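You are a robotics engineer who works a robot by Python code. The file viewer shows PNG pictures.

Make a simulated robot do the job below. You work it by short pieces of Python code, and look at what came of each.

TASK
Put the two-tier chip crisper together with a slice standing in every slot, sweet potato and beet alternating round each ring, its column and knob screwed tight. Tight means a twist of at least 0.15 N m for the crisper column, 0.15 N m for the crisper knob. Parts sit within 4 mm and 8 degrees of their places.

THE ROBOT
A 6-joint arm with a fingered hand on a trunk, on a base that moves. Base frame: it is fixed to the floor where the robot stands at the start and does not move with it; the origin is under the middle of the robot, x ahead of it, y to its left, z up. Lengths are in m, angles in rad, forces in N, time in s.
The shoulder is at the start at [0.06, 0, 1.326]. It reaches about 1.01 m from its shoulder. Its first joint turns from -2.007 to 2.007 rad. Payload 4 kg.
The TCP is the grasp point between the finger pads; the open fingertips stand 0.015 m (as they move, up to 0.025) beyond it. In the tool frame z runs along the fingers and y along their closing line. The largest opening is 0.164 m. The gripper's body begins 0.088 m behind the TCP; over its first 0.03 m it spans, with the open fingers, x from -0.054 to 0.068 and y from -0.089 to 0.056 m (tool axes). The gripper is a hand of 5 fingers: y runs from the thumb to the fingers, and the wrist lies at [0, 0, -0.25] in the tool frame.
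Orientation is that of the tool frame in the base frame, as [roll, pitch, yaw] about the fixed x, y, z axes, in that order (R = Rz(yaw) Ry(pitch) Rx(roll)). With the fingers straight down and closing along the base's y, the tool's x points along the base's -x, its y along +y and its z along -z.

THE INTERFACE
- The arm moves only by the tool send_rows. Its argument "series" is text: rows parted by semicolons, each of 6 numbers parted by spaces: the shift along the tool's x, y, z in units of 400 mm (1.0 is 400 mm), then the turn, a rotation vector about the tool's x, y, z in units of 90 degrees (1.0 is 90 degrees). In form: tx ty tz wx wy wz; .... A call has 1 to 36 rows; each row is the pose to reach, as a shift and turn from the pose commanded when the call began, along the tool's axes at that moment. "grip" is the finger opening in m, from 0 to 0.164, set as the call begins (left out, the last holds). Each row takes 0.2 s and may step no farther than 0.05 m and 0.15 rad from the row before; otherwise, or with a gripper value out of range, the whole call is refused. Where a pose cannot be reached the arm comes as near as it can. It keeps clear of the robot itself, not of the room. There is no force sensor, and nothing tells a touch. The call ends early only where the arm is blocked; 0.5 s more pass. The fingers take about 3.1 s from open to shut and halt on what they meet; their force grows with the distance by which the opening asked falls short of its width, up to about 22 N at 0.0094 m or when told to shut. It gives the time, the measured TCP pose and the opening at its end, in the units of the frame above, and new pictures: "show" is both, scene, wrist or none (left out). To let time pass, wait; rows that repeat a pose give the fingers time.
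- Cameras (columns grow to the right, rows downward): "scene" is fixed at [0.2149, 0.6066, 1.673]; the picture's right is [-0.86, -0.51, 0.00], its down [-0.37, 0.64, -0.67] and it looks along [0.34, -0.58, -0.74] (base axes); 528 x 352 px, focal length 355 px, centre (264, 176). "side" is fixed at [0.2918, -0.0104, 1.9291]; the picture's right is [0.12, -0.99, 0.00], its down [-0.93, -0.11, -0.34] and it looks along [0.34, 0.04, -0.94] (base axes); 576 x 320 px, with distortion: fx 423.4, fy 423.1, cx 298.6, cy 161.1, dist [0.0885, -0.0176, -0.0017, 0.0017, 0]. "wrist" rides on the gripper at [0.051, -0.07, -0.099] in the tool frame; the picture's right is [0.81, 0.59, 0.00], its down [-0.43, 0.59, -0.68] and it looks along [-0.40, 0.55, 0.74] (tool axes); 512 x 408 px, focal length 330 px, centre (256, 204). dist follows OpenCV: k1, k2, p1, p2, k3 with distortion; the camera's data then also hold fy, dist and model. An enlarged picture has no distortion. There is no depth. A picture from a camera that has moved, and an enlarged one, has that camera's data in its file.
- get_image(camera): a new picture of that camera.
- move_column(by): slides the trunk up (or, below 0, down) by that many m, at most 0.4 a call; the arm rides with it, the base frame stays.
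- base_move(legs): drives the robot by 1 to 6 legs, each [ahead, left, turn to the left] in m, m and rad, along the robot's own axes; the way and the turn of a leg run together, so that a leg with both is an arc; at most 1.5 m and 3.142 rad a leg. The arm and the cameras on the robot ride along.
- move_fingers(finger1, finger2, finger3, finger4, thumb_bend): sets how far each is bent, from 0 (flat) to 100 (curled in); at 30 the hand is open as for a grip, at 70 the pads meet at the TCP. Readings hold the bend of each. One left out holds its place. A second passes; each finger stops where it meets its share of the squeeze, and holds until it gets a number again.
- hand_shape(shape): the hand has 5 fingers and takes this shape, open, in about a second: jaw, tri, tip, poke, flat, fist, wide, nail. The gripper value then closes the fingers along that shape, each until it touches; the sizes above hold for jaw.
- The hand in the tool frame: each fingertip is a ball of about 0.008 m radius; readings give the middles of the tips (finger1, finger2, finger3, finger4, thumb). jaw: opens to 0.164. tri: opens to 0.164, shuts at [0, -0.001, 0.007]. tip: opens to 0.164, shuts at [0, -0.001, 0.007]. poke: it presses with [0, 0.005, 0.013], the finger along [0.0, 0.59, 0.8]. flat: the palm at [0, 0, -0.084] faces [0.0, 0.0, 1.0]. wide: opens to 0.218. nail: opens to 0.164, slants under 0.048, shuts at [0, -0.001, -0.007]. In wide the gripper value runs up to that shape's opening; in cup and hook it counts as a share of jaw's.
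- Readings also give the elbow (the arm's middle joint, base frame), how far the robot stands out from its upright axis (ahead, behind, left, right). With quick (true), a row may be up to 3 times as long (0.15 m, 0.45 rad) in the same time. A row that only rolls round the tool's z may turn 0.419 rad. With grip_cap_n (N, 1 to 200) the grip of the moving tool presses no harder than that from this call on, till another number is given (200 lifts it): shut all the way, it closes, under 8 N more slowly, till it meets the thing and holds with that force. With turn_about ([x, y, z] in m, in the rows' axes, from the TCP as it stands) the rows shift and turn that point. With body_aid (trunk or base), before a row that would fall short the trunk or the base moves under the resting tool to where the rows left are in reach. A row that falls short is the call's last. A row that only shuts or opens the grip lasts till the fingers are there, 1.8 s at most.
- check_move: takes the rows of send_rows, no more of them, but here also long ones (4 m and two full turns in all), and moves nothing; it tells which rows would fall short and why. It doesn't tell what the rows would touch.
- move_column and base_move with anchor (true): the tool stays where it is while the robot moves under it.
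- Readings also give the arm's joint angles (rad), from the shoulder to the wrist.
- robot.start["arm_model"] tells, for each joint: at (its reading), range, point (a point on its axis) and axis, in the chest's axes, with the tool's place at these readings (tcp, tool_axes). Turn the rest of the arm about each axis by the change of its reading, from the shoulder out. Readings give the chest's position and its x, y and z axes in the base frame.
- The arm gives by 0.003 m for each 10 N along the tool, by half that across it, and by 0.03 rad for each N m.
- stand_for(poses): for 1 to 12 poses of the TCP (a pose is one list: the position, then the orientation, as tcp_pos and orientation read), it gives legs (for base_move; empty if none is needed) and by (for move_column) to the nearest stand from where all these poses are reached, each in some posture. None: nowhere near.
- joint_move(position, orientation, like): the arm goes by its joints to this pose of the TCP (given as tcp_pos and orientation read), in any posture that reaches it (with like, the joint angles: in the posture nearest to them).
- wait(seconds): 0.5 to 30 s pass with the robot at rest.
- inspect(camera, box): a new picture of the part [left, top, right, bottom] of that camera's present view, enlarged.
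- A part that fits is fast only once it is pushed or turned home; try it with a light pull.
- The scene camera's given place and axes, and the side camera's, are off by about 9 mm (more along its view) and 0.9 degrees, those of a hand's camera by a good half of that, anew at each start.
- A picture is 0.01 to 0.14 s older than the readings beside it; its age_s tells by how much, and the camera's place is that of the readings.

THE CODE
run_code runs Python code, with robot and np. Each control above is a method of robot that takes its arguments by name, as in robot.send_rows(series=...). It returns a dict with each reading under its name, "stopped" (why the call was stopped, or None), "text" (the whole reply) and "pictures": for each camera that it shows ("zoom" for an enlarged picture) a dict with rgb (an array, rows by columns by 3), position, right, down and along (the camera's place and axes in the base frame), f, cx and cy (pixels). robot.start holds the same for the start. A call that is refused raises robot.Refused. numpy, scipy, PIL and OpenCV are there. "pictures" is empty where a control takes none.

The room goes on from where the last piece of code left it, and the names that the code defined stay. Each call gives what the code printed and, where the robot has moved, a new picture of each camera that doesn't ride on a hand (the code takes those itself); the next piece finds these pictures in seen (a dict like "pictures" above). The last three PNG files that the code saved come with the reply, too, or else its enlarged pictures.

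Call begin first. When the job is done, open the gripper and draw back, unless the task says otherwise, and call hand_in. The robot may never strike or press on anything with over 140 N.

Request:
begin()

```text
The code runs in /workdir/runs/start0.
time_s: 0.0
tcp_pos: [0.3317, -0.3571, 1.15]
orientation: [3.142, 0.0, 3.14]
finger_gap: 0.1638
shape: jaw
bend: [30.0, 30.0, 30.0, 30.0, 30.0]
fingertips: [[0.0847, -0.0278, 0.0072], [0.0527, 0.0726, 0.0061], [-0.0525, 0.0734, 0.0065], [-0.0852, -0.0277, 0.0073], [0.0004, -0.0898, 0.0066]]
joint angles: [0.922, 0.269, 0.0, 2.073, 0.0, 0.799, -2.492]
elbow: [0.1387, -0.1042, 1.6575]
trunk travel left (down, up): [-0.854, 0.136]
robot x, y, heading: [0.0006, 0.0015, 0.004]
stands out: [0.428, 0.308, 0.308, 0.456]
chest position: [0.0013, 0.0005, 1.3257]
chest axes: [[1.0, 0.0, -0.0006], [0.0, 1.0, 0.0004], [0.0006, -0.0004, 1.0]]
at 0 s; pictures: scene, side
```

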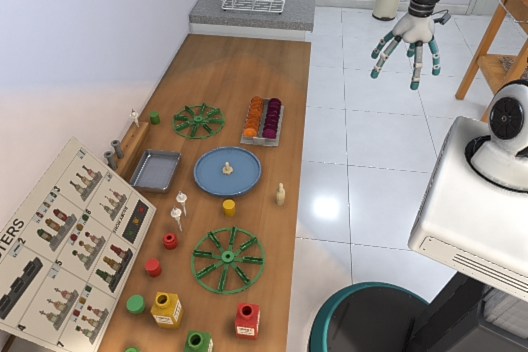

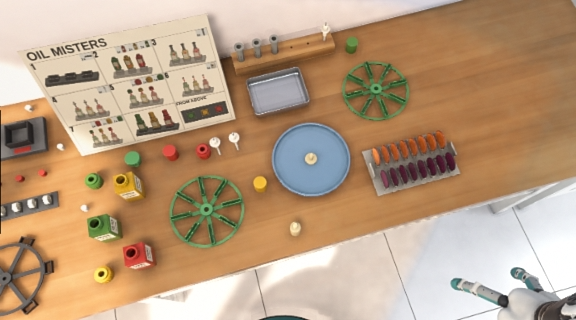

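```python
print(robot.start.keys())
for k,v in robot.start.items():
    if k not in('pictures','text'): print(k,v)
for c,p in robot.start['pictures'].items():
    print(c,{k:v for k,v in p.items() if k!='rgb'})
r=robot.inspect(camera='side',box=[250,110,370,250])
r=robot.inspect(camera='side',box=[330,20,470,210])
r=robot.inspect(camera='side',box=[150,120,290,260])
print({k:v for k,v in r['pictures']['zoom'].items() if k!='rgb'}, r['pictures']['zoom']['rgb'].shape)
```

```text
dict_keys(['stopped', 'text', 'time_s', 'tcp_pos', 'orientation', 'finger_gap', 'shape', 'bend', 'fingertips', 'joint angles', 'elbow', 'trunk travel left (down, up)', 'robot x, y, heading', 'stands out', 'chest position', 'chest axes', 'pictures', 'arm_model'])
stopped None
time_s 0.0
tcp_pos [0.3317, -0.3571, 1.15]
orientation [3.142, 0.0, 3.14]
finger_gap 0.1638
shape jaw
bend [30.0, 30.0, 30.0, 30.0, 30.0]
fingertips [[0.0847, -0.0278, 0.0072], [0.0527, 0.0726, 0.0061], [-0.0525, 0.0734, 0.0065], [-0.0852, -0.0277, 0.0073], [0.0004, -0.0898, 0.0066]]
joint angles [0.922, 0.269, 0.0, 2.073, 0.0, 0.799, -2.492]
elbow [0.1387, -0.1042, 1.6575]
trunk travel left (down, up) [-0.854, 0.136]
robot x, y, heading [0.0006, 0.0015, 0.004]
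stands out [0.428, 0.308, 0.308, 0.456]
chest position [0.0013, 0.0005, 1.3257]
chest axes [[1.0, 0.0, -0.0006], [0.0, 1.0, 0.0004], [0.0006, -0.0004, 1.0]]
arm_model {'at': [0.92206, 0.26896, 0.0, 2.07345, -0.00017, 0.79919, -2.49285], 'range': [[-1.95477, 1.95477], [-0.31416, 2.70526], [0.0, 0.0], [0.03491, 2.56563], [-2.86234, 2.86234], [-1.41372, 1.41372], [-3.00197, 3.00197]], 'point': [[0.0593, 0.0005, -0.0996], [0.0592, 0.0005, 0.0004], [0.0761, -0.0219, 0.1024], [0.1384, -0.104, 0.3302], [0.2108, -0.1996, 0.268], [0.33, -0.3566, 0.0764], [0.33, -0.3567, 0.0064]], 'axis': [[0.0006, -0.0004, -1.0], [0.7969, 0.6042, 0.0002], [0.0, 0.0, 0.0], [0.7969, 0.6042, 0.0002], [0.4334, -0.5714, -0.6969], [0.7968, 0.6042, 0.0002], [0.0005, -0.0004, -1.0]], 'slides': [False, False, False, False, False, False, False], 'tcp': [0.3301, -0.3567, -0.1736], 'tool_axes': [[-1.0, -0.0001, -0.0005], [-0.0001, 1.0, -0.0004], [0.0005, -0.0004, -1.0]]}
scene {'position': array([0.2149, 0.6066, 1.673 ]), 'right': array([-0.8622, -0.5065,  0.    ]), 'down': array([-0.3739,  0.6365, -0.6746]), 'along': array([ 0.3417, -0.5816, -0.7382]), 'f': 355.4, 'cx': 264.0, 'cy': 176.0, 'age_s': 0.114}
wrist {'position': array([ 0.2817, -0.4275,  1.2497]), 'right': array([-0.8087,  0.5883,  0.001 ]), 'down': array([0.433, 0.594, 0.678]), 'along': array([ 0.3983,  0.5487, -0.7351]), 'f': 330.5, 'cx': 256.0, 'cy': 204.0, 'age_s': 0.048}
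side {'position': array([ 0.2918, -0.0104,  1.9291]), 'right': array([ 0.1209, -0.9927,  0.    ]), 'down': array([-0.9333, -0.1137, -0.3407]), 'along': array([ 0.3382,  0.0412, -0.9402]), 'f': 423.4, 'cx': 298.6, 'cy': 161.1, 'fy': 423.1, 'dist': array([ 0.0885, -0.0176, -0.0017,  0.0017,  0.    ]), 'model': 'radial', 'age_s': 0.079}
{'position': array([ 0.2918, -0.0104,  1.9291]), 'right': array([ 0.1209, -0.9927,  0.    ]), 'down': array([-0.9333, -0.1137, -0.3407]), 'along': array([ 0.3382,  0.0412, -0.9402]), 'f': 969.4, 'cx': 466.4, 'cy': 94.1, 'age_s': 0.079} (320, 576, 3)
at 0 s; pictures: 002_zoom.png, 003_zoom.png, 004_zoom.png
```

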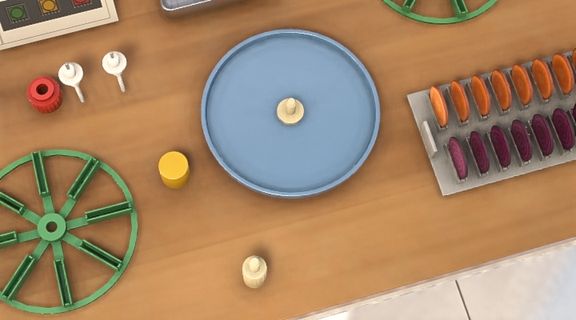

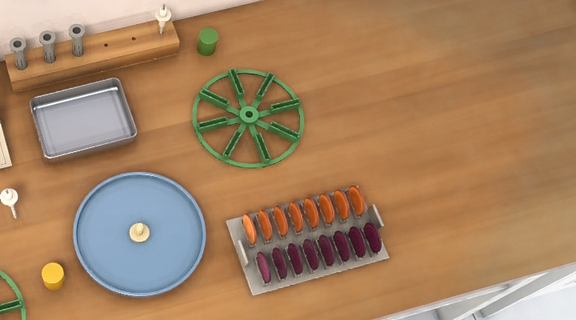

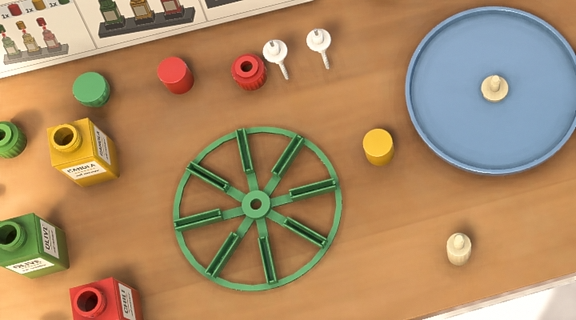

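```python
from PIL import Image
def save(p,name,scale=1):
    im=Image.fromarray(p['rgb'])
    if scale!=1: im=im.resize((int(im.width*scale),int(im.height*scale)),Image.LANCZOS)
    im.save(name)
def montage(ps,name,cols=2):
    ims=[p['rgb'] if isinstance(p,dict) else p for p in ps]
    h=max(i.shape[0] for i in ims); w=max(i.shape[1] for i in ims)
    rows=(len(ims)+cols-1)//cols
    M=np.zeros((rows*h,cols*w,3),np.uint8)
    for k,i in enumerate(ims):
        M[(k//cols)*h:(k//cols)*h+i.shape[0],(k%cols)*w:(k%cols)*w+i.shape[1]]=i
    Image.fromarray(M).save(name)
def zoom(cam,box):
    return robot.inspect(camera=cam,box=[int(b) for b in box])['pictures']['zoom']
a=[zoom('scene',[240,165,328,224]),zoom('scene',[185,140,273,199]),zoom('scene',[120,90,208,149]),zoom('scene',[215,90,303,149])]
montage(a,'a.png')
b=[zoom('side',[245,195,341,248]),zoom('side',[263,132,359,185]),zoom('side',[305,15,401,68]),zoom('side',[360,135,460,195])]
montage(b,'b.png')
c=[zoom('side',[10,10,240,160]),zoom('side',[0,90,150,220]),zoom('side',[0,190,200,320]),zoom('scene',[0,130,170,350])]
montage(c,'c.png')
```

```text
at 0 s; pictures: a.png, b.png, c.png
```

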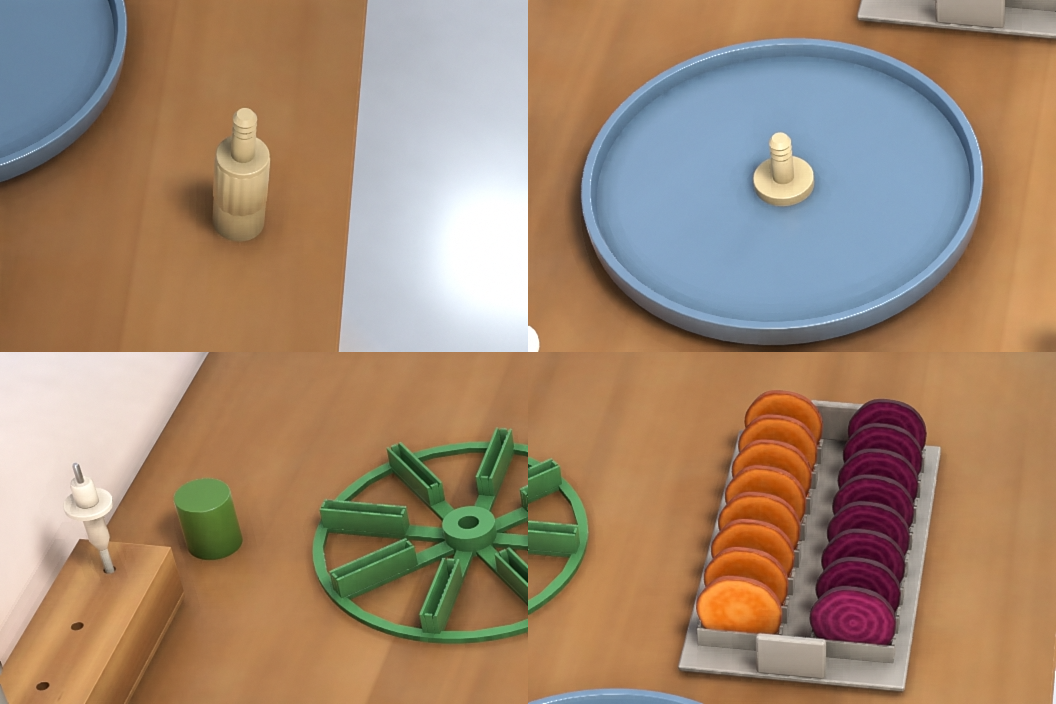

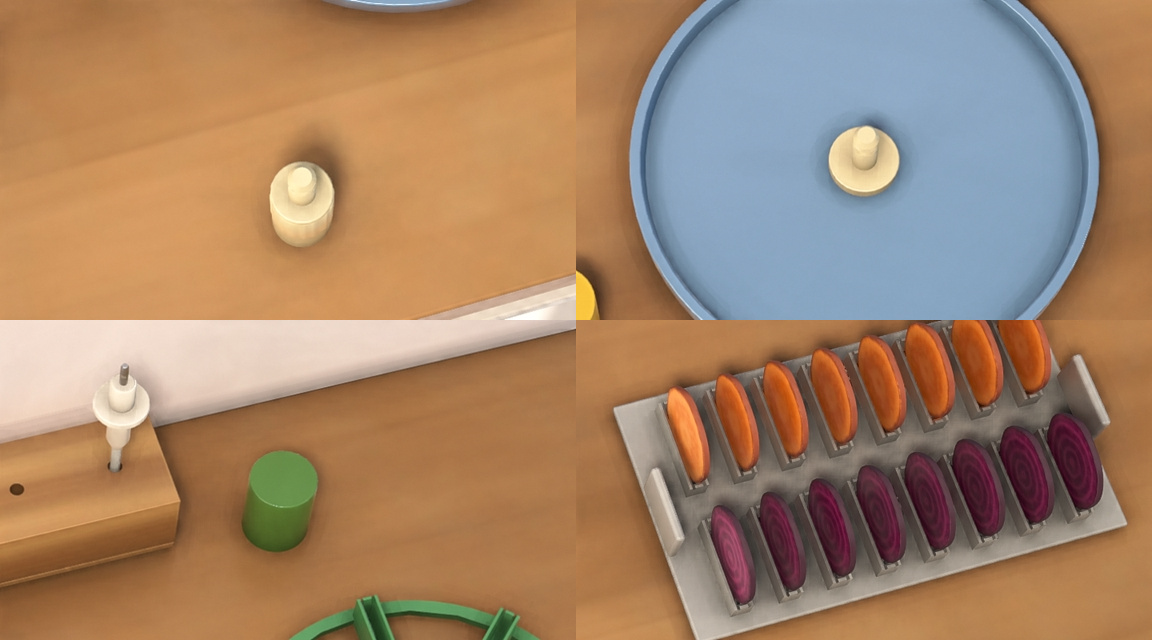

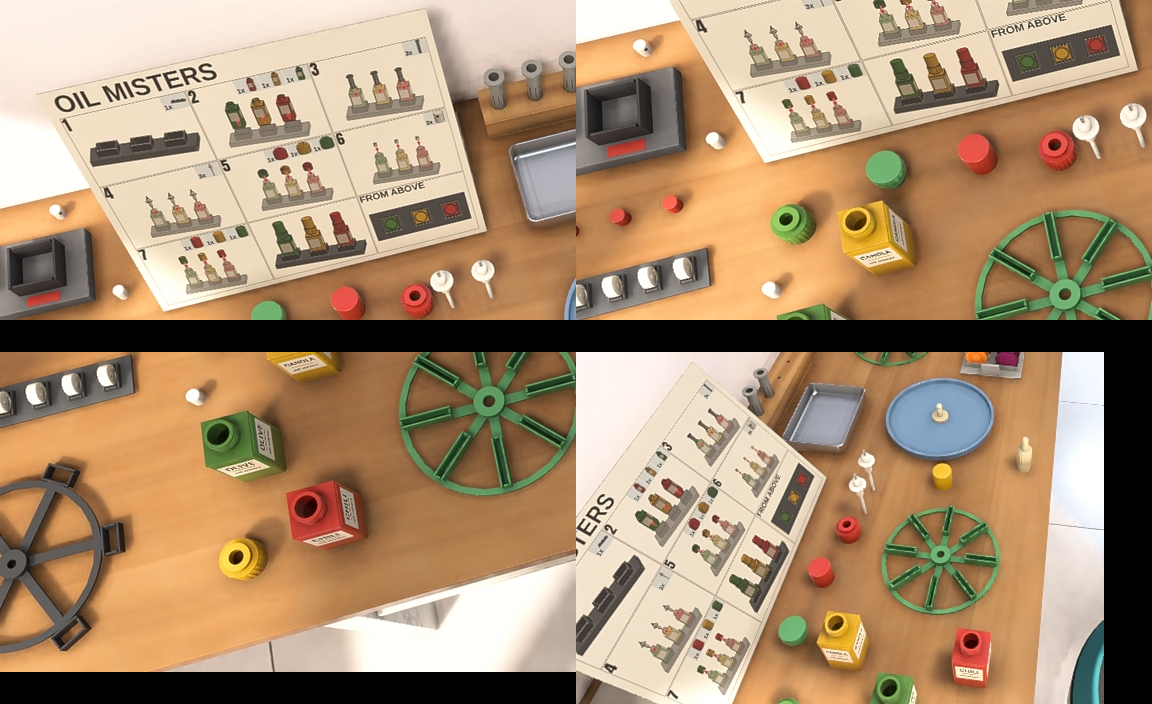

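```python
import cv2
from scipy.spatial.transform import Rotation as Rot
def ray(p,u,v):
    if 'dist' in p and p.get('dist') is not None and np.any(p['dist']):
        K=np.array([[p['f'],0,p['cx']],[0,p.get('fy',p['f']),p['cy']],[0,0,1]])
        x,y=cv2.undistortPoints(np.array([[[u,v]]],float),K,np.array(p['dist'],float))[0,0]
    else:
        x=(u-p['cx'])/p['f']; y=(v-p['cy'])/p.get('fy',p['f'])
    d=np.array(p['along'])+x*np.array(p['right'])+y*np.array(p['down'])
    return np.array(p['position'],float),d/np.linalg.norm(d)
def onz(p,u,v,z):
    o,d=ray(p,u,v); return o+d*(z-o[2])/d[2]
def tri(*obs):
    A=np.zeros((3,3));b=np.zeros(3);rs=[]
    for p,u,v in obs:
        o,d=ray(p,u,v);M=np.eye(3)-np.outer(d,d);A+=M;b+=M@o;rs.append((o,M))
    x=np.linalg.solve(A,b)
    return x,[float(np.linalg.norm(M@(x-o))) for o,M in rs]
def proj(p,X):
    X=np.atleast_2d(X)-np.array(p['position'])
    z=X@np.array(p['along']);x=X@np.array(p['right'])/z;y=X@np.array(p['down'])/z
    if 'dist' in p and p.get('dist') is not None:
        k1,k2,p1,p2,k3=p['dist'];r2=x*x+y*y;f=1+k1*r2+k2*r2**2+k3*r2**3
        x,y=x*f+2*p1*x*y+p2*(r2+2*x*x),y*f+p1*(r2+2*y*y)+2*p2*x*y
    return np.stack([p['cx']+p['f']*x,p['cy']+p.get('fy',p['f'])*y],-1)
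np.set_printoptions(precision=4,suppress=True,linewidth=150)
print('col top',tri((a[0],245,116),(b[0],302,179)))
print('stud top',tri((a[1],780-528,139),(b[1],866-576,135)))
print('green cap top',tri((a[2],203,498-352),(b[2],283,478-320)))
S0=robot.start['pictures']['scene'];D0=robot.start['pictures']['side']
print('ring1',tri((S0,228,256),(D0,206,209)))
print('ring2',tri((S0,198,119),(D0,376,88)))
print('knob',tri((S0,135,302),(D0,132,157)))
d=[zoom('scene',[95,275,183,334]),zoom('side',[85,132,181,185]),zoom('scene',[180,222,280,298]),zoom('side',[150,170,270,250])]
montage(d,'a.png')
w=robot.get_image(camera='wrist')['pictures']['wrist'];save(w,'w.png')
```

```text
col top (array([0.4971, 0.0231, 0.9281]), [0.006035070084432835, 0.006035070084432953])
stud top (array([0.6925, 0.006 , 0.8955]), [0.00608871479138309, 0.006088714791383409])
green cap top (array([ 1.0608, -0.0714,  0.8841]), [0.007179814605979409, 0.007179814605979136])
ring1 (array([0.5209, 0.2563, 0.869 ]), [0.0053843450464727055, 0.005384345046472789])
ring2 (array([ 0.9306, -0.1534,  0.8602]), [0.00738073200154616, 0.007380732001546108])
knob (array([0.6291, 0.4675, 0.8888]), [0.004385171719203977, 0.004385171719203715])
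at 0 s; pictures: a.png, w.png
```

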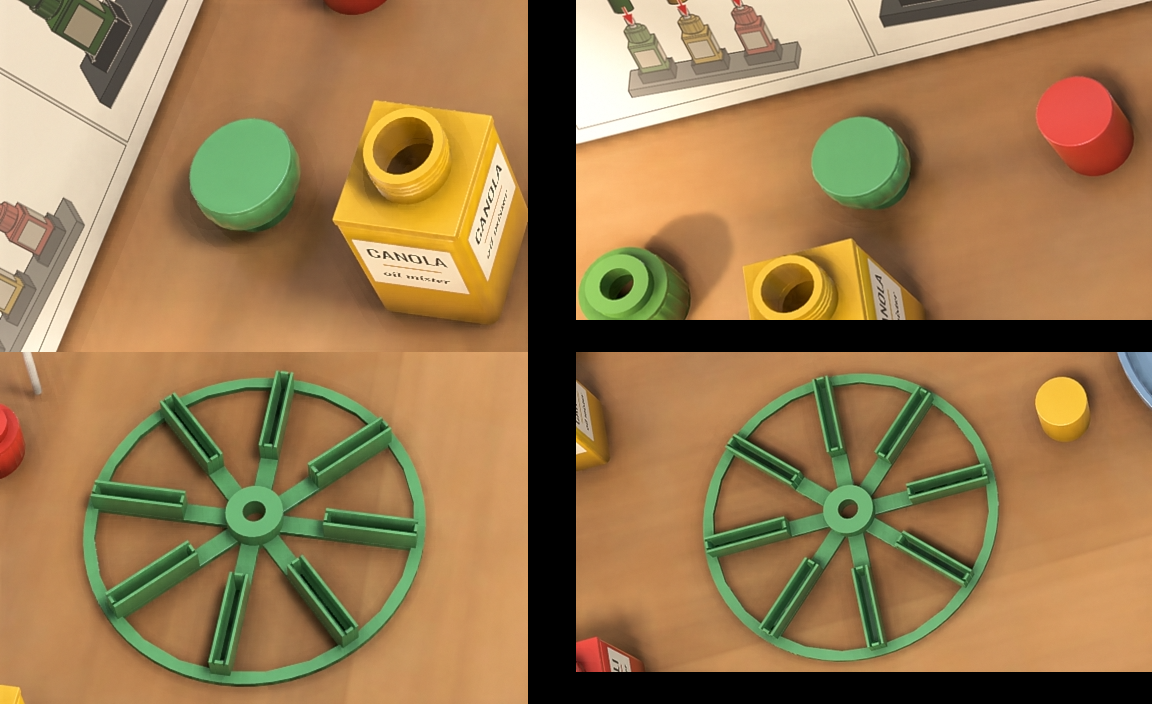

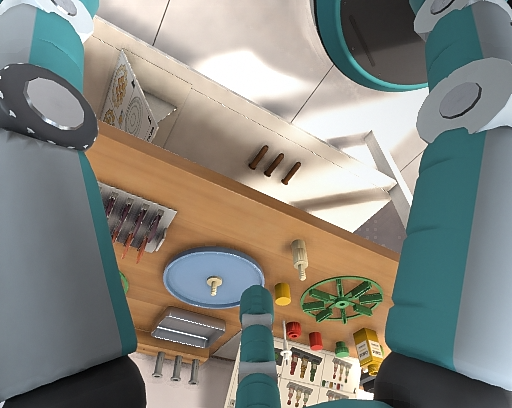

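```python
e=[zoom('wrist',[80,35,210,155]),zoom('wrist',[220,120,330,210]),zoom('wrist',[150,230,330,330]),zoom('wrist',[90,170,190,270])]
montage(e,'a.png')
```

```text
at 0 s; pictures: a.png
```

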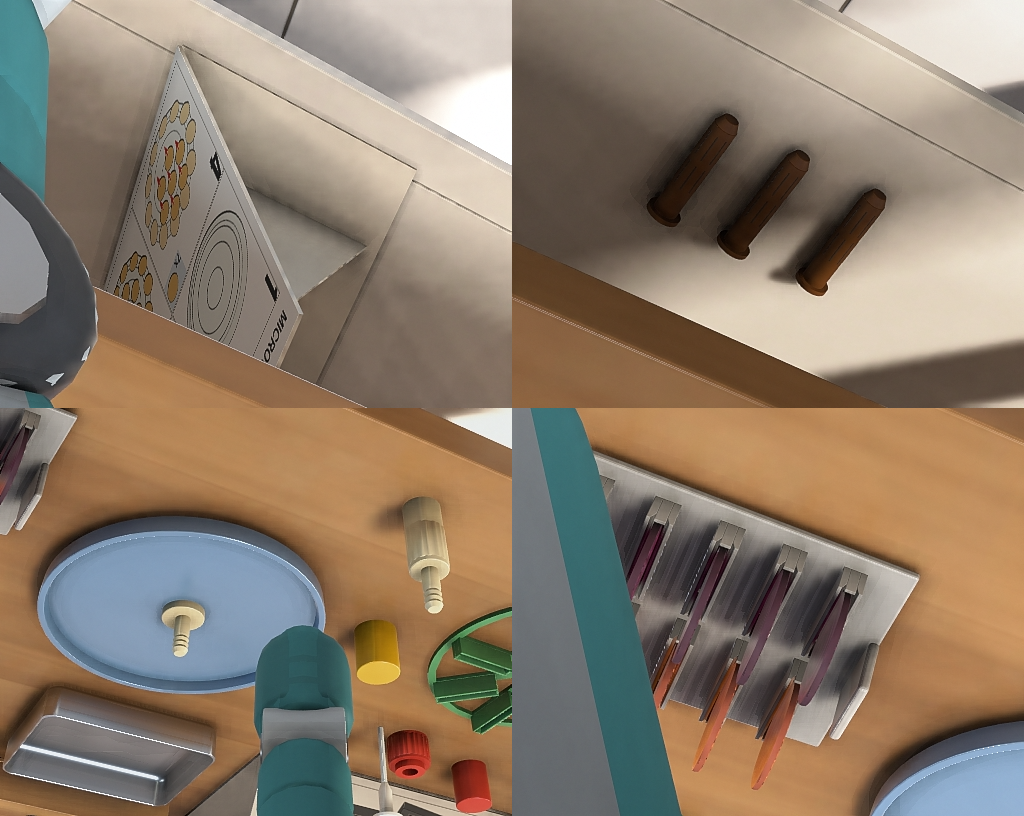

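```python
for (u,v) in [(310,60),(300,230),(288,345)]: print('edge',onz(S0,u,v,0.85))
ims=[]
for sh in ['tip','tri','nail']:
    r=robot.hand_shape(shape=sh)
    print(sh,r['finger_gap'],r['bend'],r['fingertips'])
    r=robot.send_rows(series='0 0 0 0 0 0',grip=0.03)
    r=robot.wait(seconds=1.5)
    print(sh,r['finger_gap'],r['bend'],r['fingertips'],r['tcp_pos'],r['orientation'],r['time_s'])
    ims+= [robot.get_image(camera='wrist')['pictures']['wrist'],zoom('scene',[335,0,485,100])]
montage(ims,'a.png')
print(r['text'])
```

```text
edge [ 0.7744 -0.7516  0.85  ]
edge [0.4083 0.0817 0.85  ]
edge [0.297  0.3632 0.85  ]
tip 0.1638 [0.0, 30.0, 30.0, 0.0, 21.0] [[0.1111, -0.0369, -0.0082], [0.0527, 0.0726, 0.0061], [-0.0525, 0.0734, 0.0065], [-0.1113, -0.0358, -0.0084], [0.0004, -0.0898, 0.0066]]
tip 0.0295 [0.0, 63.0, 63.0, 0.0, 63.0] [[0.113, -0.0365, -0.0106], [0.0141, 0.0186, 0.0065], [-0.0132, 0.0178, 0.0061], [-0.1137, -0.0359, -0.0111], [-0.0001, -0.0237, 0.0065]] [0.3312, -0.3579, 1.1527] [3.142, -0.001, 3.14] 6.5
tri 0.1546 [0.0, 31.0, 31.0, 0.0, 32.0] [[0.113, -0.0365, -0.0106], [0.0512, 0.0709, 0.0077], [-0.0513, 0.0716, 0.0087], [-0.1137, -0.0359, -0.0111], [-0.0001, -0.0875, 0.0067]]
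tri 0.0293 [0.0, 63.0, 63.0, 0.0, 63.0] [[0.1106, -0.0361, -0.009], [0.0138, 0.0178, 0.007], [-0.0129, 0.0178, 0.0069], [-0.1111, -0.0364, -0.0087], [0.0001, -0.0229, 0.007]] [0.3312, -0.3579, 1.1527] [3.142, -0.001, 3.14] 12.2
nail 0.1545 [0.0, 31.0, 31.0, 0.0, 33.0] [[0.1106, -0.0361, -0.009], [0.0504, 0.0717, 0.0087], [-0.0519, 0.0706, 0.0079], [-0.1111, -0.0364, -0.0087], [-0.0001, -0.0886, 0.0076]]
nail 0.0296 [0.0, 69.0, 69.0, 0.0, 57.0] [[0.1129, -0.0367, -0.0113], [0.0138, 0.0177, -0.0069], [-0.013, 0.0178, -0.0079], [-0.1107, -0.0364, -0.0091], [0.0, -0.0226, -0.0069]] [0.3312, -0.3579, 1.1527] [3.142, -0.001, 3.14] 17.8
time_s: 17.8
tcp_pos: [0.3312, -0.3579, 1.1527]
orientation: [3.142, -0.001, 3.14]
finger_gap: 0.0296
shape: nail
bend: [0.0, 69.0, 69.0, 0.0, 57.0]
fingertips: [[0.1129, -0.0367, -0.0113], [0.0138, 0.0177, -0.0069], [-0.013, 0.0178, -0.0079], [-0.1107, -0.0364, -0.0091], [0.0, -0.0226, -0.0069]]
joint angles: [0.923, 0.267, 0.0, 2.075, 0.0, 0.801, -2.492]
elbow: [0.1384, -0.1018, 1.6563]
trunk travel left (down, up): [-0.854, 0.136]
robot x, y, heading: [0.0006, 0.0015, 0.004]
stands out: [0.455, 0.308, 0.308, 0.454]
chest position: [0.0013, 0.0005, 1.3257]
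chest axes: [[1.0, 0.0, -0.0006], [0.0, 1.0, 0.0004], [0.0006, -0.0004, 1.0]]
at 18 s; pictures: scene, side, a.png
```

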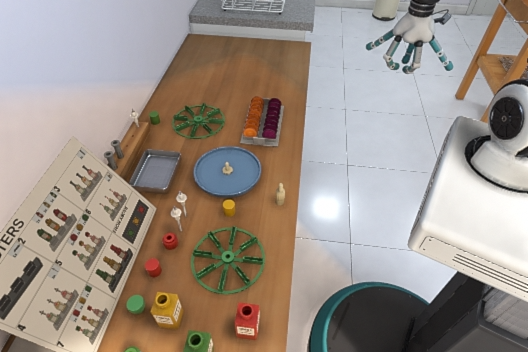

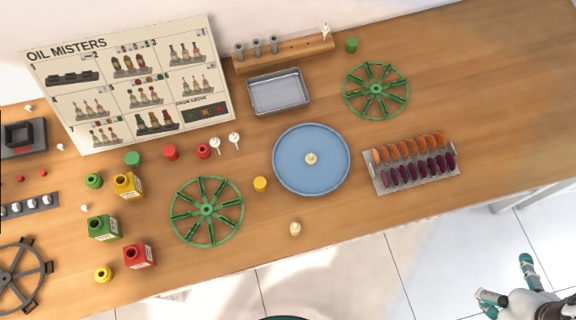

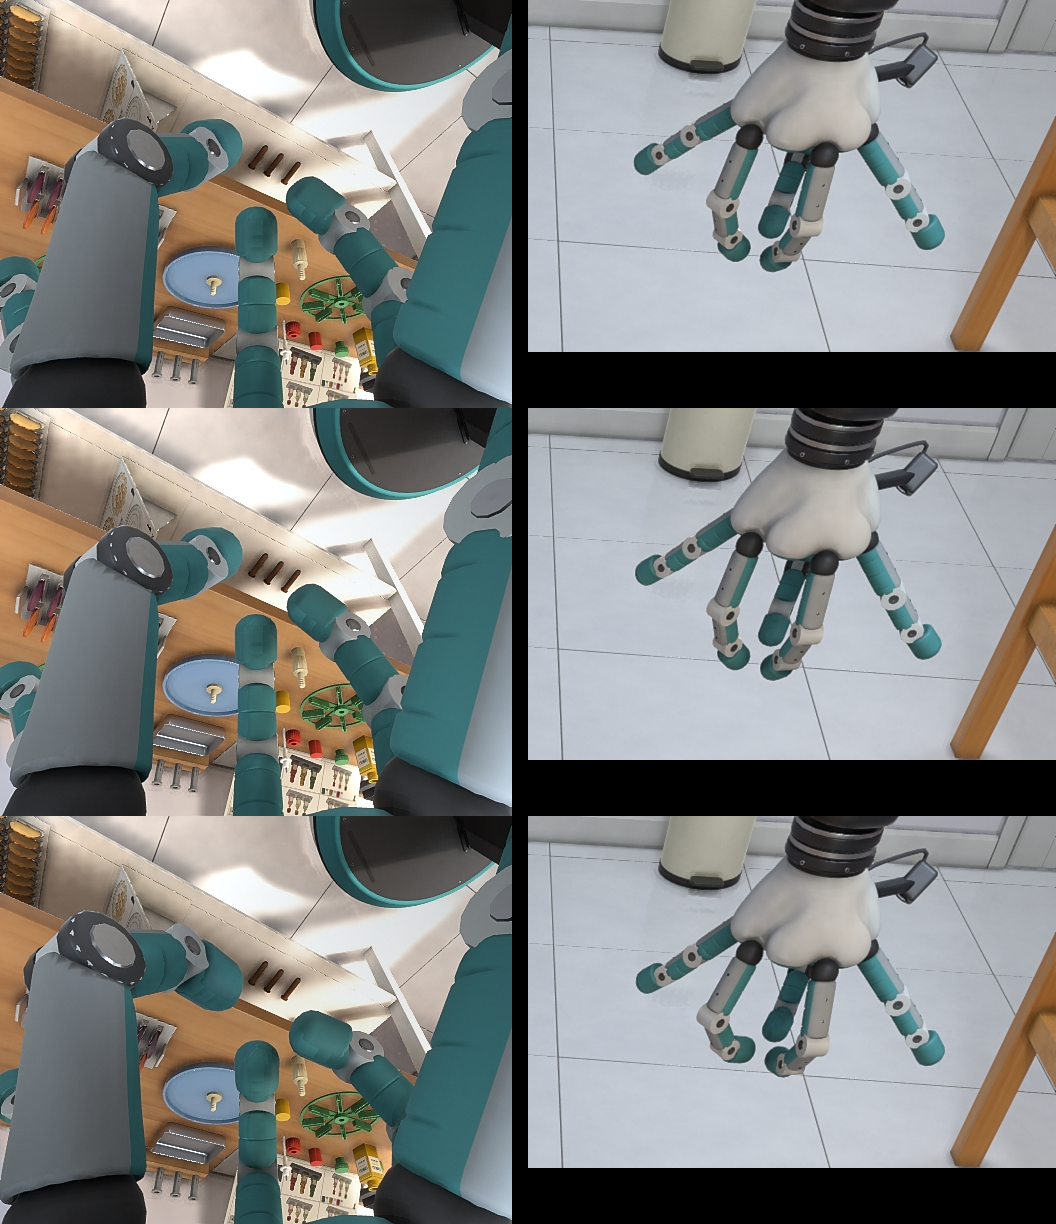

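```python
print('shelf leg',onz(S0,460,95,0.0))
for nm,(u,v) in dict(o1=(376,155),o8=(441,138),b1=(385,178),b8=(451,162)).items(): print(nm,onz(D0,u,v,0.885))
H=0.414
def P(x,y,z,yaw=np.pi+H): return [x,y,z,np.pi,0,yaw]
ps=[P(0.93,-0.153,0.87),P(0.629,0.4675,0.885),P(0.52,0.256,0.87),P(0.497,0.023,0.9),P(0.69,0,0.9),P(0.76,0.03,1.05),P(0.75,-0.36,0.9)]
r=robot.stand_for(poses=ps);print(r['text'])
r=robot.stand_for(poses=ps[:1]+ps[2:]);print(r['text'])
r=robot.stand_for(poses=ps[1:]);print(r['text'])
```

```text
shelf leg [ 0.0758 -2.2731  0.    ]
o1 [ 0.7088 -0.1644  0.885 ]
o8 [ 0.7772 -0.3306  0.885 ]
b1 [ 0.6482 -0.191   0.885 ]
b8 [ 0.7123 -0.3565  0.885 ]
legs: [[0.3, 0.0, 0.0]]
by: 0.1
legs: [[0.3, -0.225, 0.0]]
by: 0.0
legs: [[0.3, 0.0, 0.0]]
by: 0.1
at 18 s; pictures: scene, side
```

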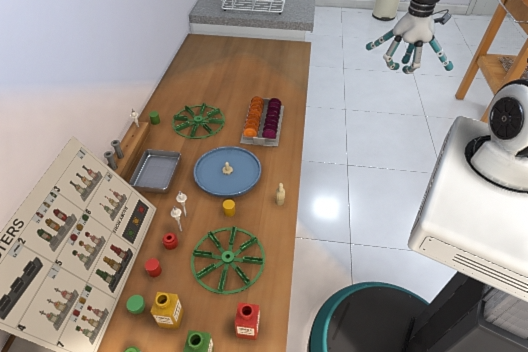

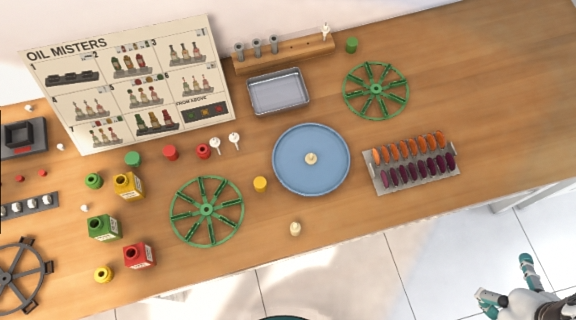

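```python
robot.hand_shape(shape='tri')
r=robot.base_move(legs=[[0,0,0.41],[0.0,-0.30,0]])
print(r['text'])
print({k:v for k,v in r['pictures']['scene'].items() if k!='rgb'})
w=robot.get_image(camera='wrist')['pictures']['wrist'];save(w,'w.png')
```

```text
time_s: 22.4
tcp_pos: [0.5675, -0.4652, 1.1525]
orientation: [3.141, -0.003, -2.724]
finger_gap: 0.1635
shape: tri
bend: [0.0, 30.0, 30.0, 0.0, 30.0]
fingertips: [[0.1129, -0.0367, -0.0113], [0.0529, 0.0735, 0.0076], [-0.0525, 0.0727, 0.0059], [-0.1114, -0.0366, -0.0089], [0.0, -0.0899, 0.007]]
joint angles: [0.923, 0.267, 0.0, 2.073, 0.0, 0.801, -2.494]
elbow: [0.29, -0.31, 1.6551]
trunk travel left (down, up): [-0.854, 0.136]
robot x, y, heading: [0.1206, -0.2755, 0.416]
stands out: [0.456, 0.334, 0.308, 0.457]
chest position: [0.1218, -0.2729, 1.3266]
chest axes: [[0.9146, 0.4044, -0.0006], [-0.4044, 0.9146, 0.0007], [0.0008, -0.0004, 1.0]]
{'position': array([0.2149, 0.6066, 1.673 ]), 'right': array([-0.8622, -0.5065,  0.    ]), 'down': array([-0.3739,  0.6365, -0.6746]), 'along': array([ 0.3417, -0.5816, -0.7382]), 'f': 355.4, 'cx': 264.0, 'cy': 176.0, 'age_s': 0.064}
at 22 s; pictures: scene, side, w.png
```

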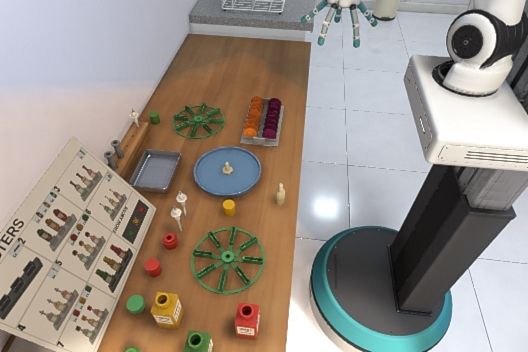

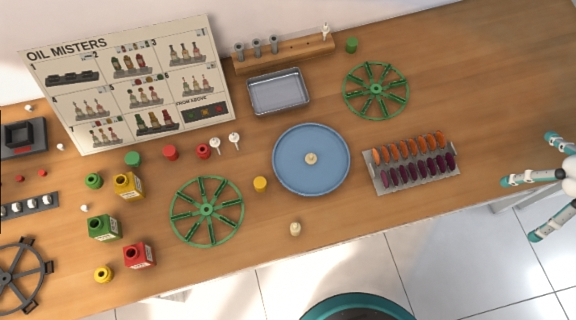

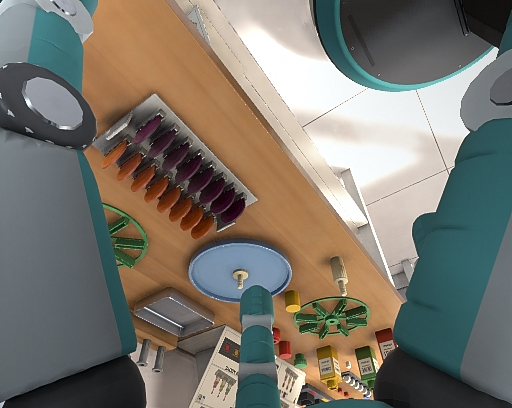

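```python
r=robot.base_move(legs=[[0.06,0,0]])
print(r['text'])
LAST=r
def Tof(r):
    T=np.eye(4);T[:3,:3]=Rot.from_euler('xyz',r['orientation']).as_matrix();T[:3,3]=r['tcp_pos'];return T
def Rdown(yaw,tilt=None):
    # tool z down; tool y axis pointing along world angle 'yaw'
    y=np.array([np.cos(yaw),np.sin(yaw),0]);z=np.array([0,0,-1.]);x=np.cross(y,z)
    return np.stack([x,y,z],1)
def mk(p,R):
    T=np.eye(4);T[:3,:3]=R;T[:3,3]=p;return T
def yawof(T): return np.arctan2(T[1,1],T[0,1])
CMD=Tof(r)
LOG=[]
def rows_for(T0,Ts):
    out=[]
    for T in Ts:
        D=np.linalg.inv(T0)@T
        rv=Rot.from_matrix(D[:3,:3]).as_rotvec()
        out.append(' '.join('%.6f'%v for v in list(D[:3,3]/0.4)+list(rv/(np.pi/2))))
    return '; '.join(out)
def interp(T0,T1,step=0.03,astep=0.12):
    rv=Rot.from_matrix(T0[:3,:3].T@T1[:3,:3]).as_rotvec()
    n=int(max(1,np.ceil(np.linalg.norm(T1[:3,3]-T0[:3,3])/step),np.ceil(np.linalg.norm(rv)/astep)))
    return [mk(T0[:3,3]+(T1[:3,3]-T0[:3,3])*k/n,T0[:3,:3]@Rot.from_rotvec(rv*k/n).as_matrix()) for k in range(1,n+1)]
def resid(r):
    M=Tof(r);return M[:3,3]-CMD[:3,3],Rot.from_matrix(M[:3,:3]@CMD[:3,:3].T).as_rotvec()
def send(Ts,verbose=True,**kw):
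    global CMD,LAST
    i=0
    while i<len(Ts):
        ch=[]
        for T in Ts[i:i+36]:
            if ch and np.linalg.norm(Rot.from_matrix(CMD[:3,:3].T@T[:3,:3]).as_rotvec())>2.8: break
            ch.append(T)
        r=robot.send_rows(series=rows_for(CMD,ch),**kw);LAST=r
        CMD=ch[-1].copy();i+=len(ch)
        dp,dr=resid(r);LOG.append((CMD.copy(),Tof(r)))
        if r['stopped'] or np.linalg.norm(dp)>0.012:
            print('STOP',r['stopped'],dp,dr,r['text']);raise RuntimeError('stopped')
    if verbose: print('at',np.array(r['tcp_pos']),'yaw %.1f'%np.degrees(yawof(CMD)),'res mm',np.round(dp*1e3,1),'mrad',np.round(dr*1e3,1),'gap',r['finger_gap'],'q',r['joint angles'])
    return r
def go(p=None,yaw=None,R=None,step=0.03,astep=0.12,**kw):
    T=CMD.copy()
    if p is not None: T[:3,3]=p
    if yaw is not None: T[:3,:3]=Rdown(yaw)
    if R is not None: T[:3,:3]=R
    return send(interp(CMD,T,step,astep),**kw)
def wrist(): return robot.get_image(camera='wrist')['pictures']['wrist']
print(np.degrees(yawof(CMD)))
```

```text
time_s: 23.9
tcp_pos: [0.6231, -0.4409, 1.1513]
orientation: [-3.141, -0.003, -2.724]
finger_gap: 0.1635
shape: tri
bend: [0.0, 30.0, 30.0, 0.0, 30.0]
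fingertips: [[0.1129, -0.0367, -0.0113], [0.0529, 0.0735, 0.0076], [-0.0525, 0.0727, 0.0059], [-0.1114, -0.0366, -0.0089], [0.0, -0.0899, 0.007]]
joint angles: [0.922, 0.267, 0.0, 2.073, 0.0, 0.801, -2.492]
elbow: [0.3429, -0.2868, 1.655]
trunk travel left (down, up): [-0.854, 0.136]
robot x, y, heading: [0.1764, -0.2453, 0.415]
stands out: [0.456, 0.333, 0.308, 0.457]
chest position: [0.1753, -0.2481, 1.327]
chest axes: [[0.9145, 0.4045, -0.0011], [-0.4045, 0.9145, 0.0004], [0.0011, 0.0001, 1.0]]
113.9263984758711
at 24 s; pictures: scene, side
```

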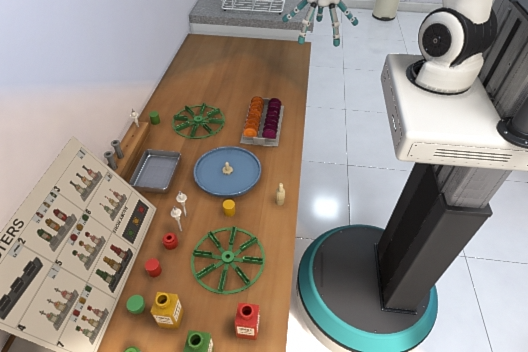

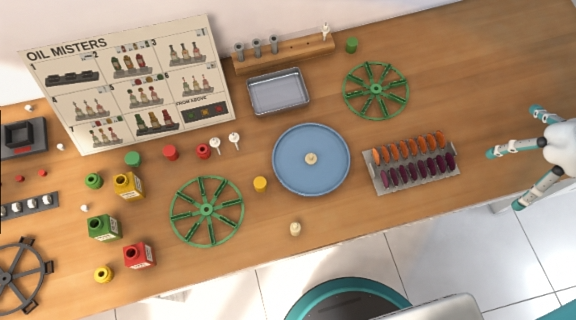

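```python
NV=np.array([np.cos(H),np.sin(H),0]);TV=np.array([-np.sin(H),np.cos(H),0])
def nt(p): return np.array([p@NV,p@TV,p[2]])
def W(n,t,z): return n*NV+t*TV+np.array([0,0,z])
for nm,s,dd in [('poster TR',(76,137),(207,14)),('poster BR',(156,205),(236,119)),('pump',(133,109),(326,23)),('canola',(164,301),(118,178))]:
    x,e=tri((S0,*s),(D0,*dd));print(nm,x,nt(x),e)
CAMP=np.array([0.051,-0.07,-0.099])
def lookpos(X,yaw,z,ang=33):
    R=Rdown(yaw);c=R@CAMP;hd=-c.copy();hd[2]=0;hd/=np.linalg.norm(hd)
    cz=z+c[2];cp=np.array(X,float)-hd*(cz-X[2])*np.tan(np.radians(ang));cp[2]=cz
    return cp-c
VIEWS=[]
def view(tag=''):
    robot.wait(seconds=0.5) if False else None
    r=robot.get_image(camera='wrist');p=r['pictures']['wrist'];p['CMD']=CMD.copy();p['tag']=tag
    p['M']=Tof(r) if 'tcp_pos' in r else Tof(LAST)
    VIEWS.append(p);return p
BASE=np.array([0.6925,0.006,0.86])
vs=[]
for yd in [114,70,25]:
    y=np.radians(yd);go(lookpos(BASE,y,1.03),y);vs.append(view('base'))
montage(vs,'a.png')
print(robot.get_image(camera='wrist').keys())
```

```text
poster TR [0.923  0.2814 1.1099] [ 0.9582 -0.1136  1.1099] [0.00210572279011713, 0.0021057227901170234]
poster BR [0.7835 0.2257 0.8711] [ 0.8081 -0.1085  0.8711] [0.009358708347257348, 0.009358708347257386]
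pump [1.0534 0.0091 0.9628] [ 0.968  -0.4154  0.9628] [0.007031637239075316, 0.007031637239075309]
canola [0.5449 0.45   0.963 ] [0.6799 0.1928 0.963 ] [0.00039610828759784094, 0.0003961082875977459]
at [ 0.6744 -0.0806  1.0322] yaw 114.0 res mm [ 0.3 -0.5  2.2] mrad [-1.8  2.5 -1.3] gap 0.1635 q [0.105, 0.555, 0.0, 2.03, 0.0, 0.557, -1.677]
at [ 0.6192 -0.0429  1.0313] yaw 70.0 res mm [-0.2  0.3  1.3] mrad [-0.1 -2.1 -1.5] gap 0.1635 q [-0.017, 0.489, 0.0, 2.154, 0.005, 0.496, -0.789]
at [0.6048 0.0232 1.0317] yaw 25.0 res mm [-1.3  0.3  1.7] mrad [ 0.7  1.  -1.1] gap 0.1635 q [-0.162, 0.524, 0.0, 2.087, 0.005, 0.531, 0.14]
dict_keys(['stopped', 'text', 'taken', 'pictures'])
at 32 s; pictures: scene, side, a.png
```

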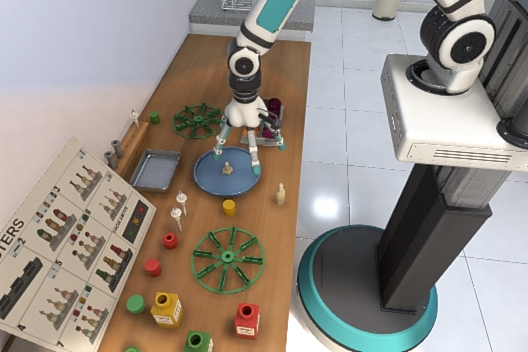

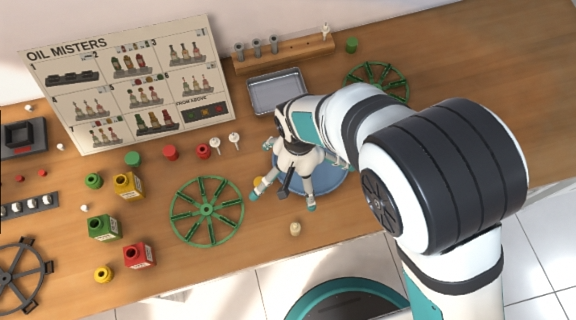

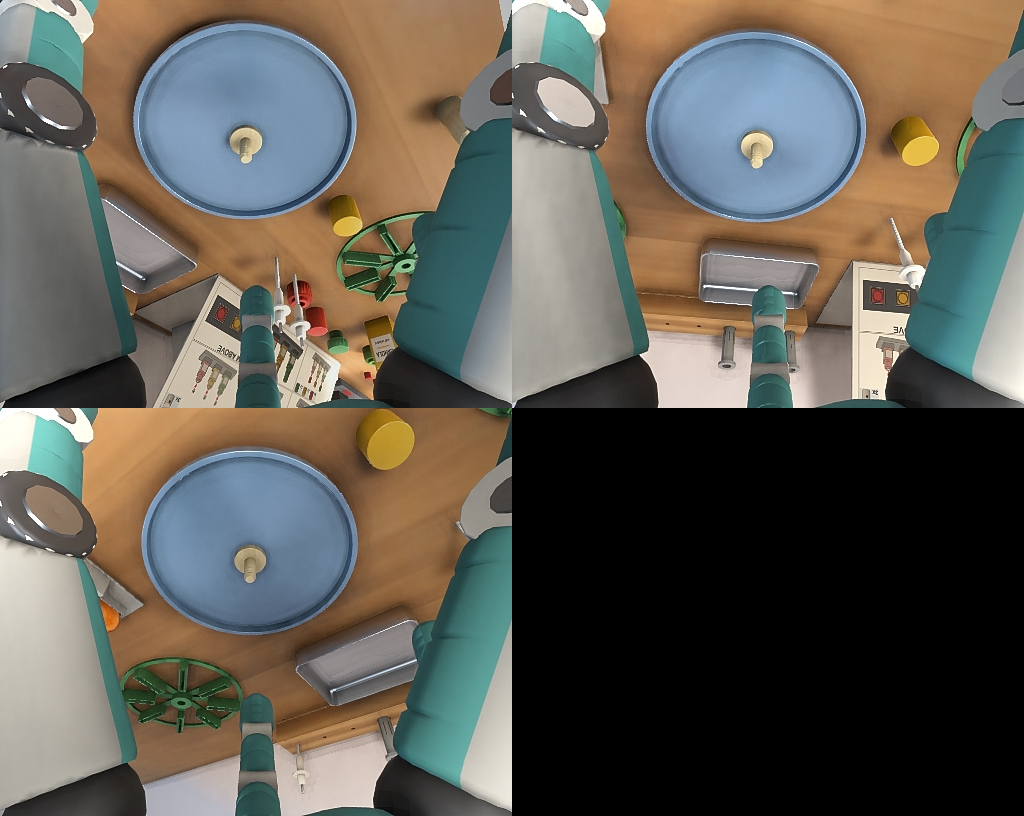

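```python
for yd,z,an in [(-20,1.03,33),(-65,1.03,40),(-110,1.03,33),(-110,1.12,28),(-30,1.12,42),(50,1.12,28),(130,1.10,38),(180,1.03,33)]:
    y=np.radians(yd);go(lookpos(BASE,y,z,an),y);vs.append(view('base'))
montage(vs[3:],'a.png',3)
print(vs[-1].keys())
```

```text
at [0.6449 0.079  1.0328] yaw -20.0 res mm [ 1.6 -0.1  2.8] mrad [-3.2  2.9  0.3] gap 0.1635 q [-0.213, 0.637, 0.0, 1.874, 0.0, 0.632, 0.977]
at [0.719  0.1419 1.0314] yaw -65.0 res mm [-0.2 -0.6  1.4] mrad [-1.   0.7 -1.3] gap 0.1635 q [-0.225, 0.836, 0.0, 1.492, -0.002, 0.81, 1.778]
at [0.7642 0.0553 1.0304] yaw -110.0 res mm [-1.4  0.1  0.4] mrad [-1.7  2.8 -3.9] gap 0.1635 q [-0.063, 0.822, 0.0, 1.524, 0.002, 0.796, 2.402]
at [0.7799 0.0645 1.1217] yaw -110.0 res mm [0.9 0.3 1.7] mrad [-2.4  0.9 -1.9] gap 0.1635 q [-0.065, 0.717, 0.0, 1.447, 0.0, 0.977, 2.402]
at [0.5945 0.2237 1.122 ] yaw -30.0 res mm [-2.   1.4  2. ] mrad [ 0.1 -1.9 -6.2] gap 0.1635 q [-0.468, 0.607, 0.0, 1.632, -0.002, 0.901, 1.412]
at [ 0.5929 -0.0196  1.1211] yaw 50.0 res mm [ 1.6 -0.5  1.1] mrad [ 7.7 -2.6  0.5] gap 0.1635 q [-0.094, 0.251, 0.0, 2.199, 0.01, 0.684, -0.368]
at [ 0.7048 -0.1728  1.0998] yaw 130.0 res mm [ 0.1 -1.  -0.2] mrad [-4.  -0.8 -2.5] gap 0.1635 q [0.311, 0.426, 0.0, 2.002, -0.002, 0.712, -2.161]
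at [ 0.7622 -0.0469  1.0301] yaw -180.0 res mm [-1.5 -1.   0.1] mrad [ 1.  -1.6  1.8] gap 0.1635 q [0.096, 0.735, 0.0, 1.695, 0.0, 0.709, -2.822]
dict_keys(['position', 'right', 'down', 'along', 'f', 'cx', 'cy', 'age_s', 'rgb', 'CMD', 'tag', 'M'])
at 49 s; pictures: scene, side, a.png
```

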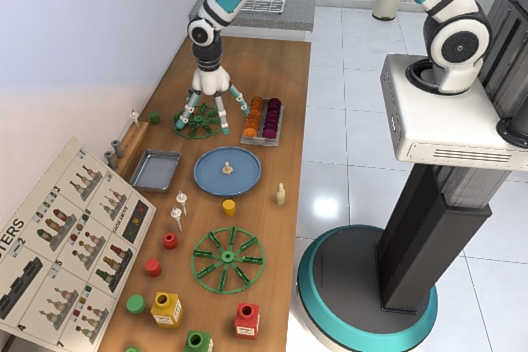

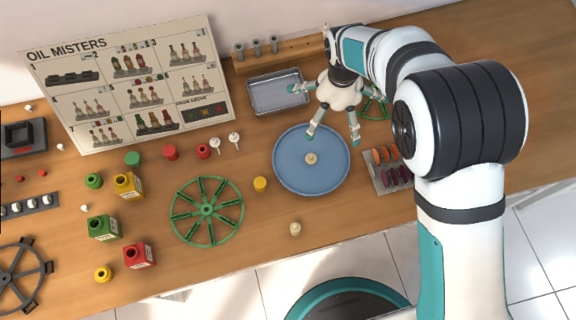

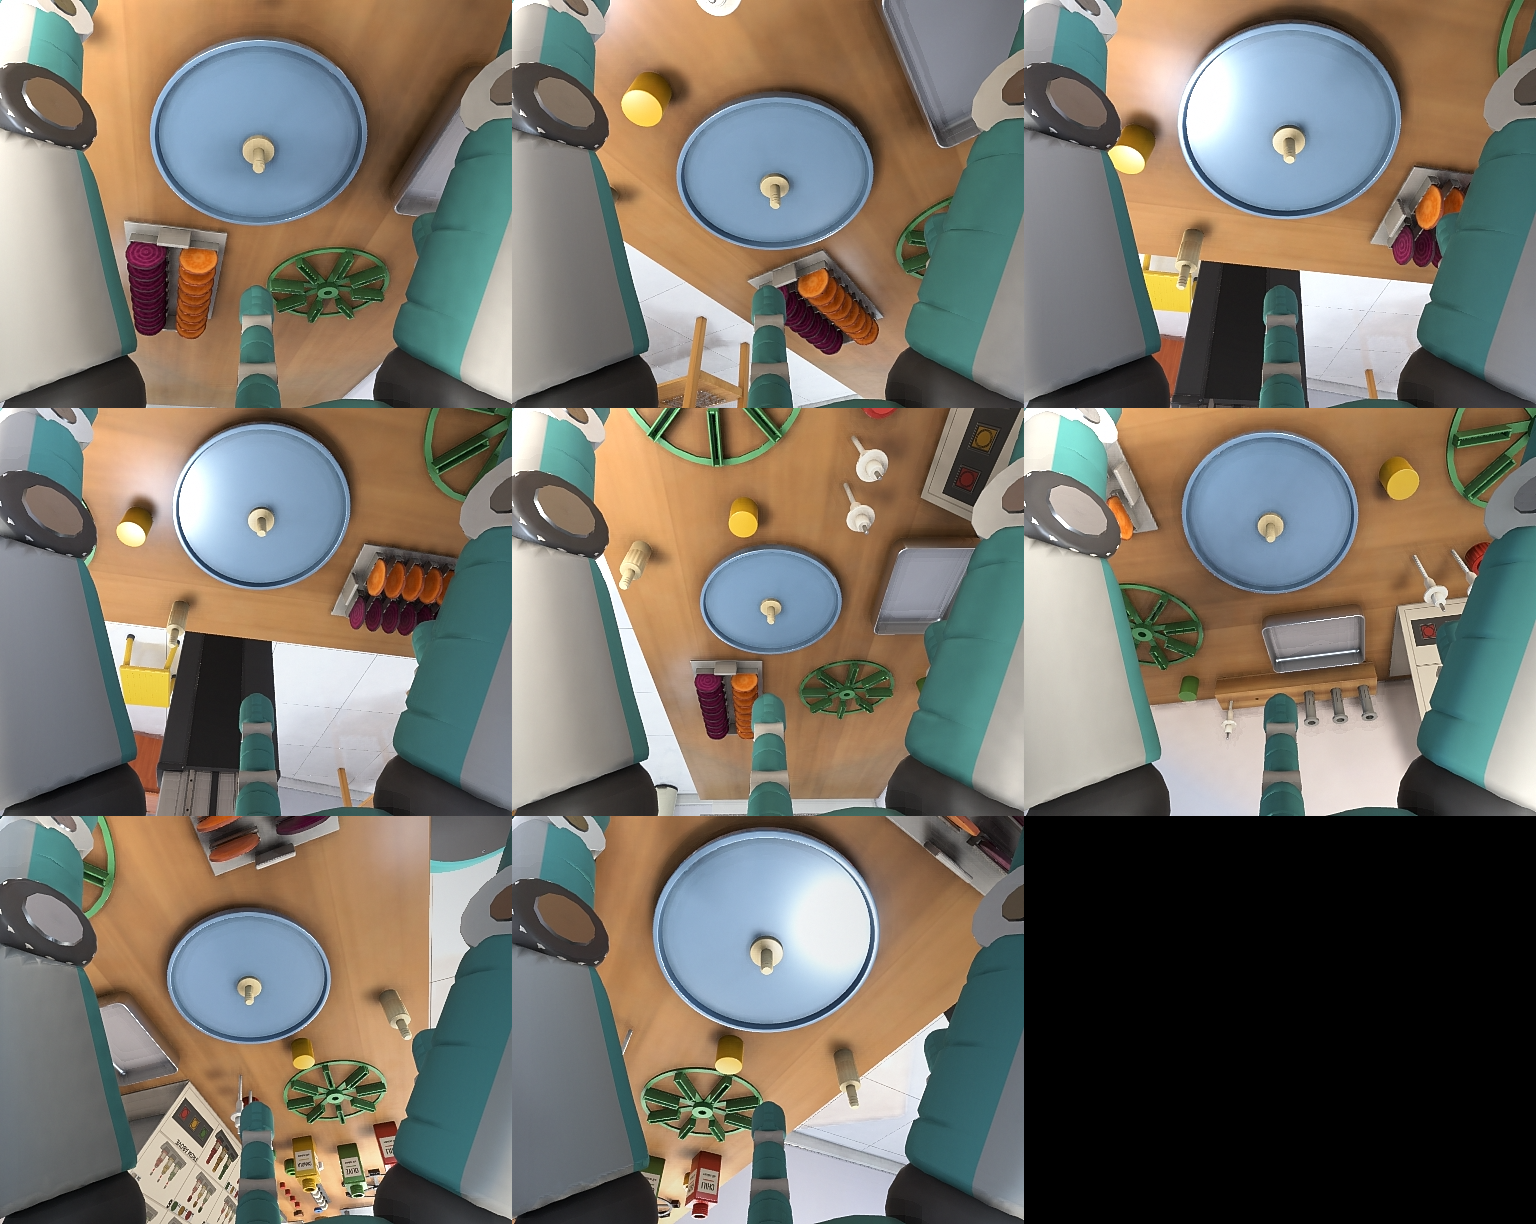

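```python
from scipy.optimize import least_squares
from scipy import ndimage as ndi
from skimage import measure
```

```text
Traceback (most recent call last):
  File "code11", line 3, in <module>
    from skimage import measure
ModuleNotFoundError: No module named 'skimage'
at 49 s; pictures: none, as the robot has not moved
```

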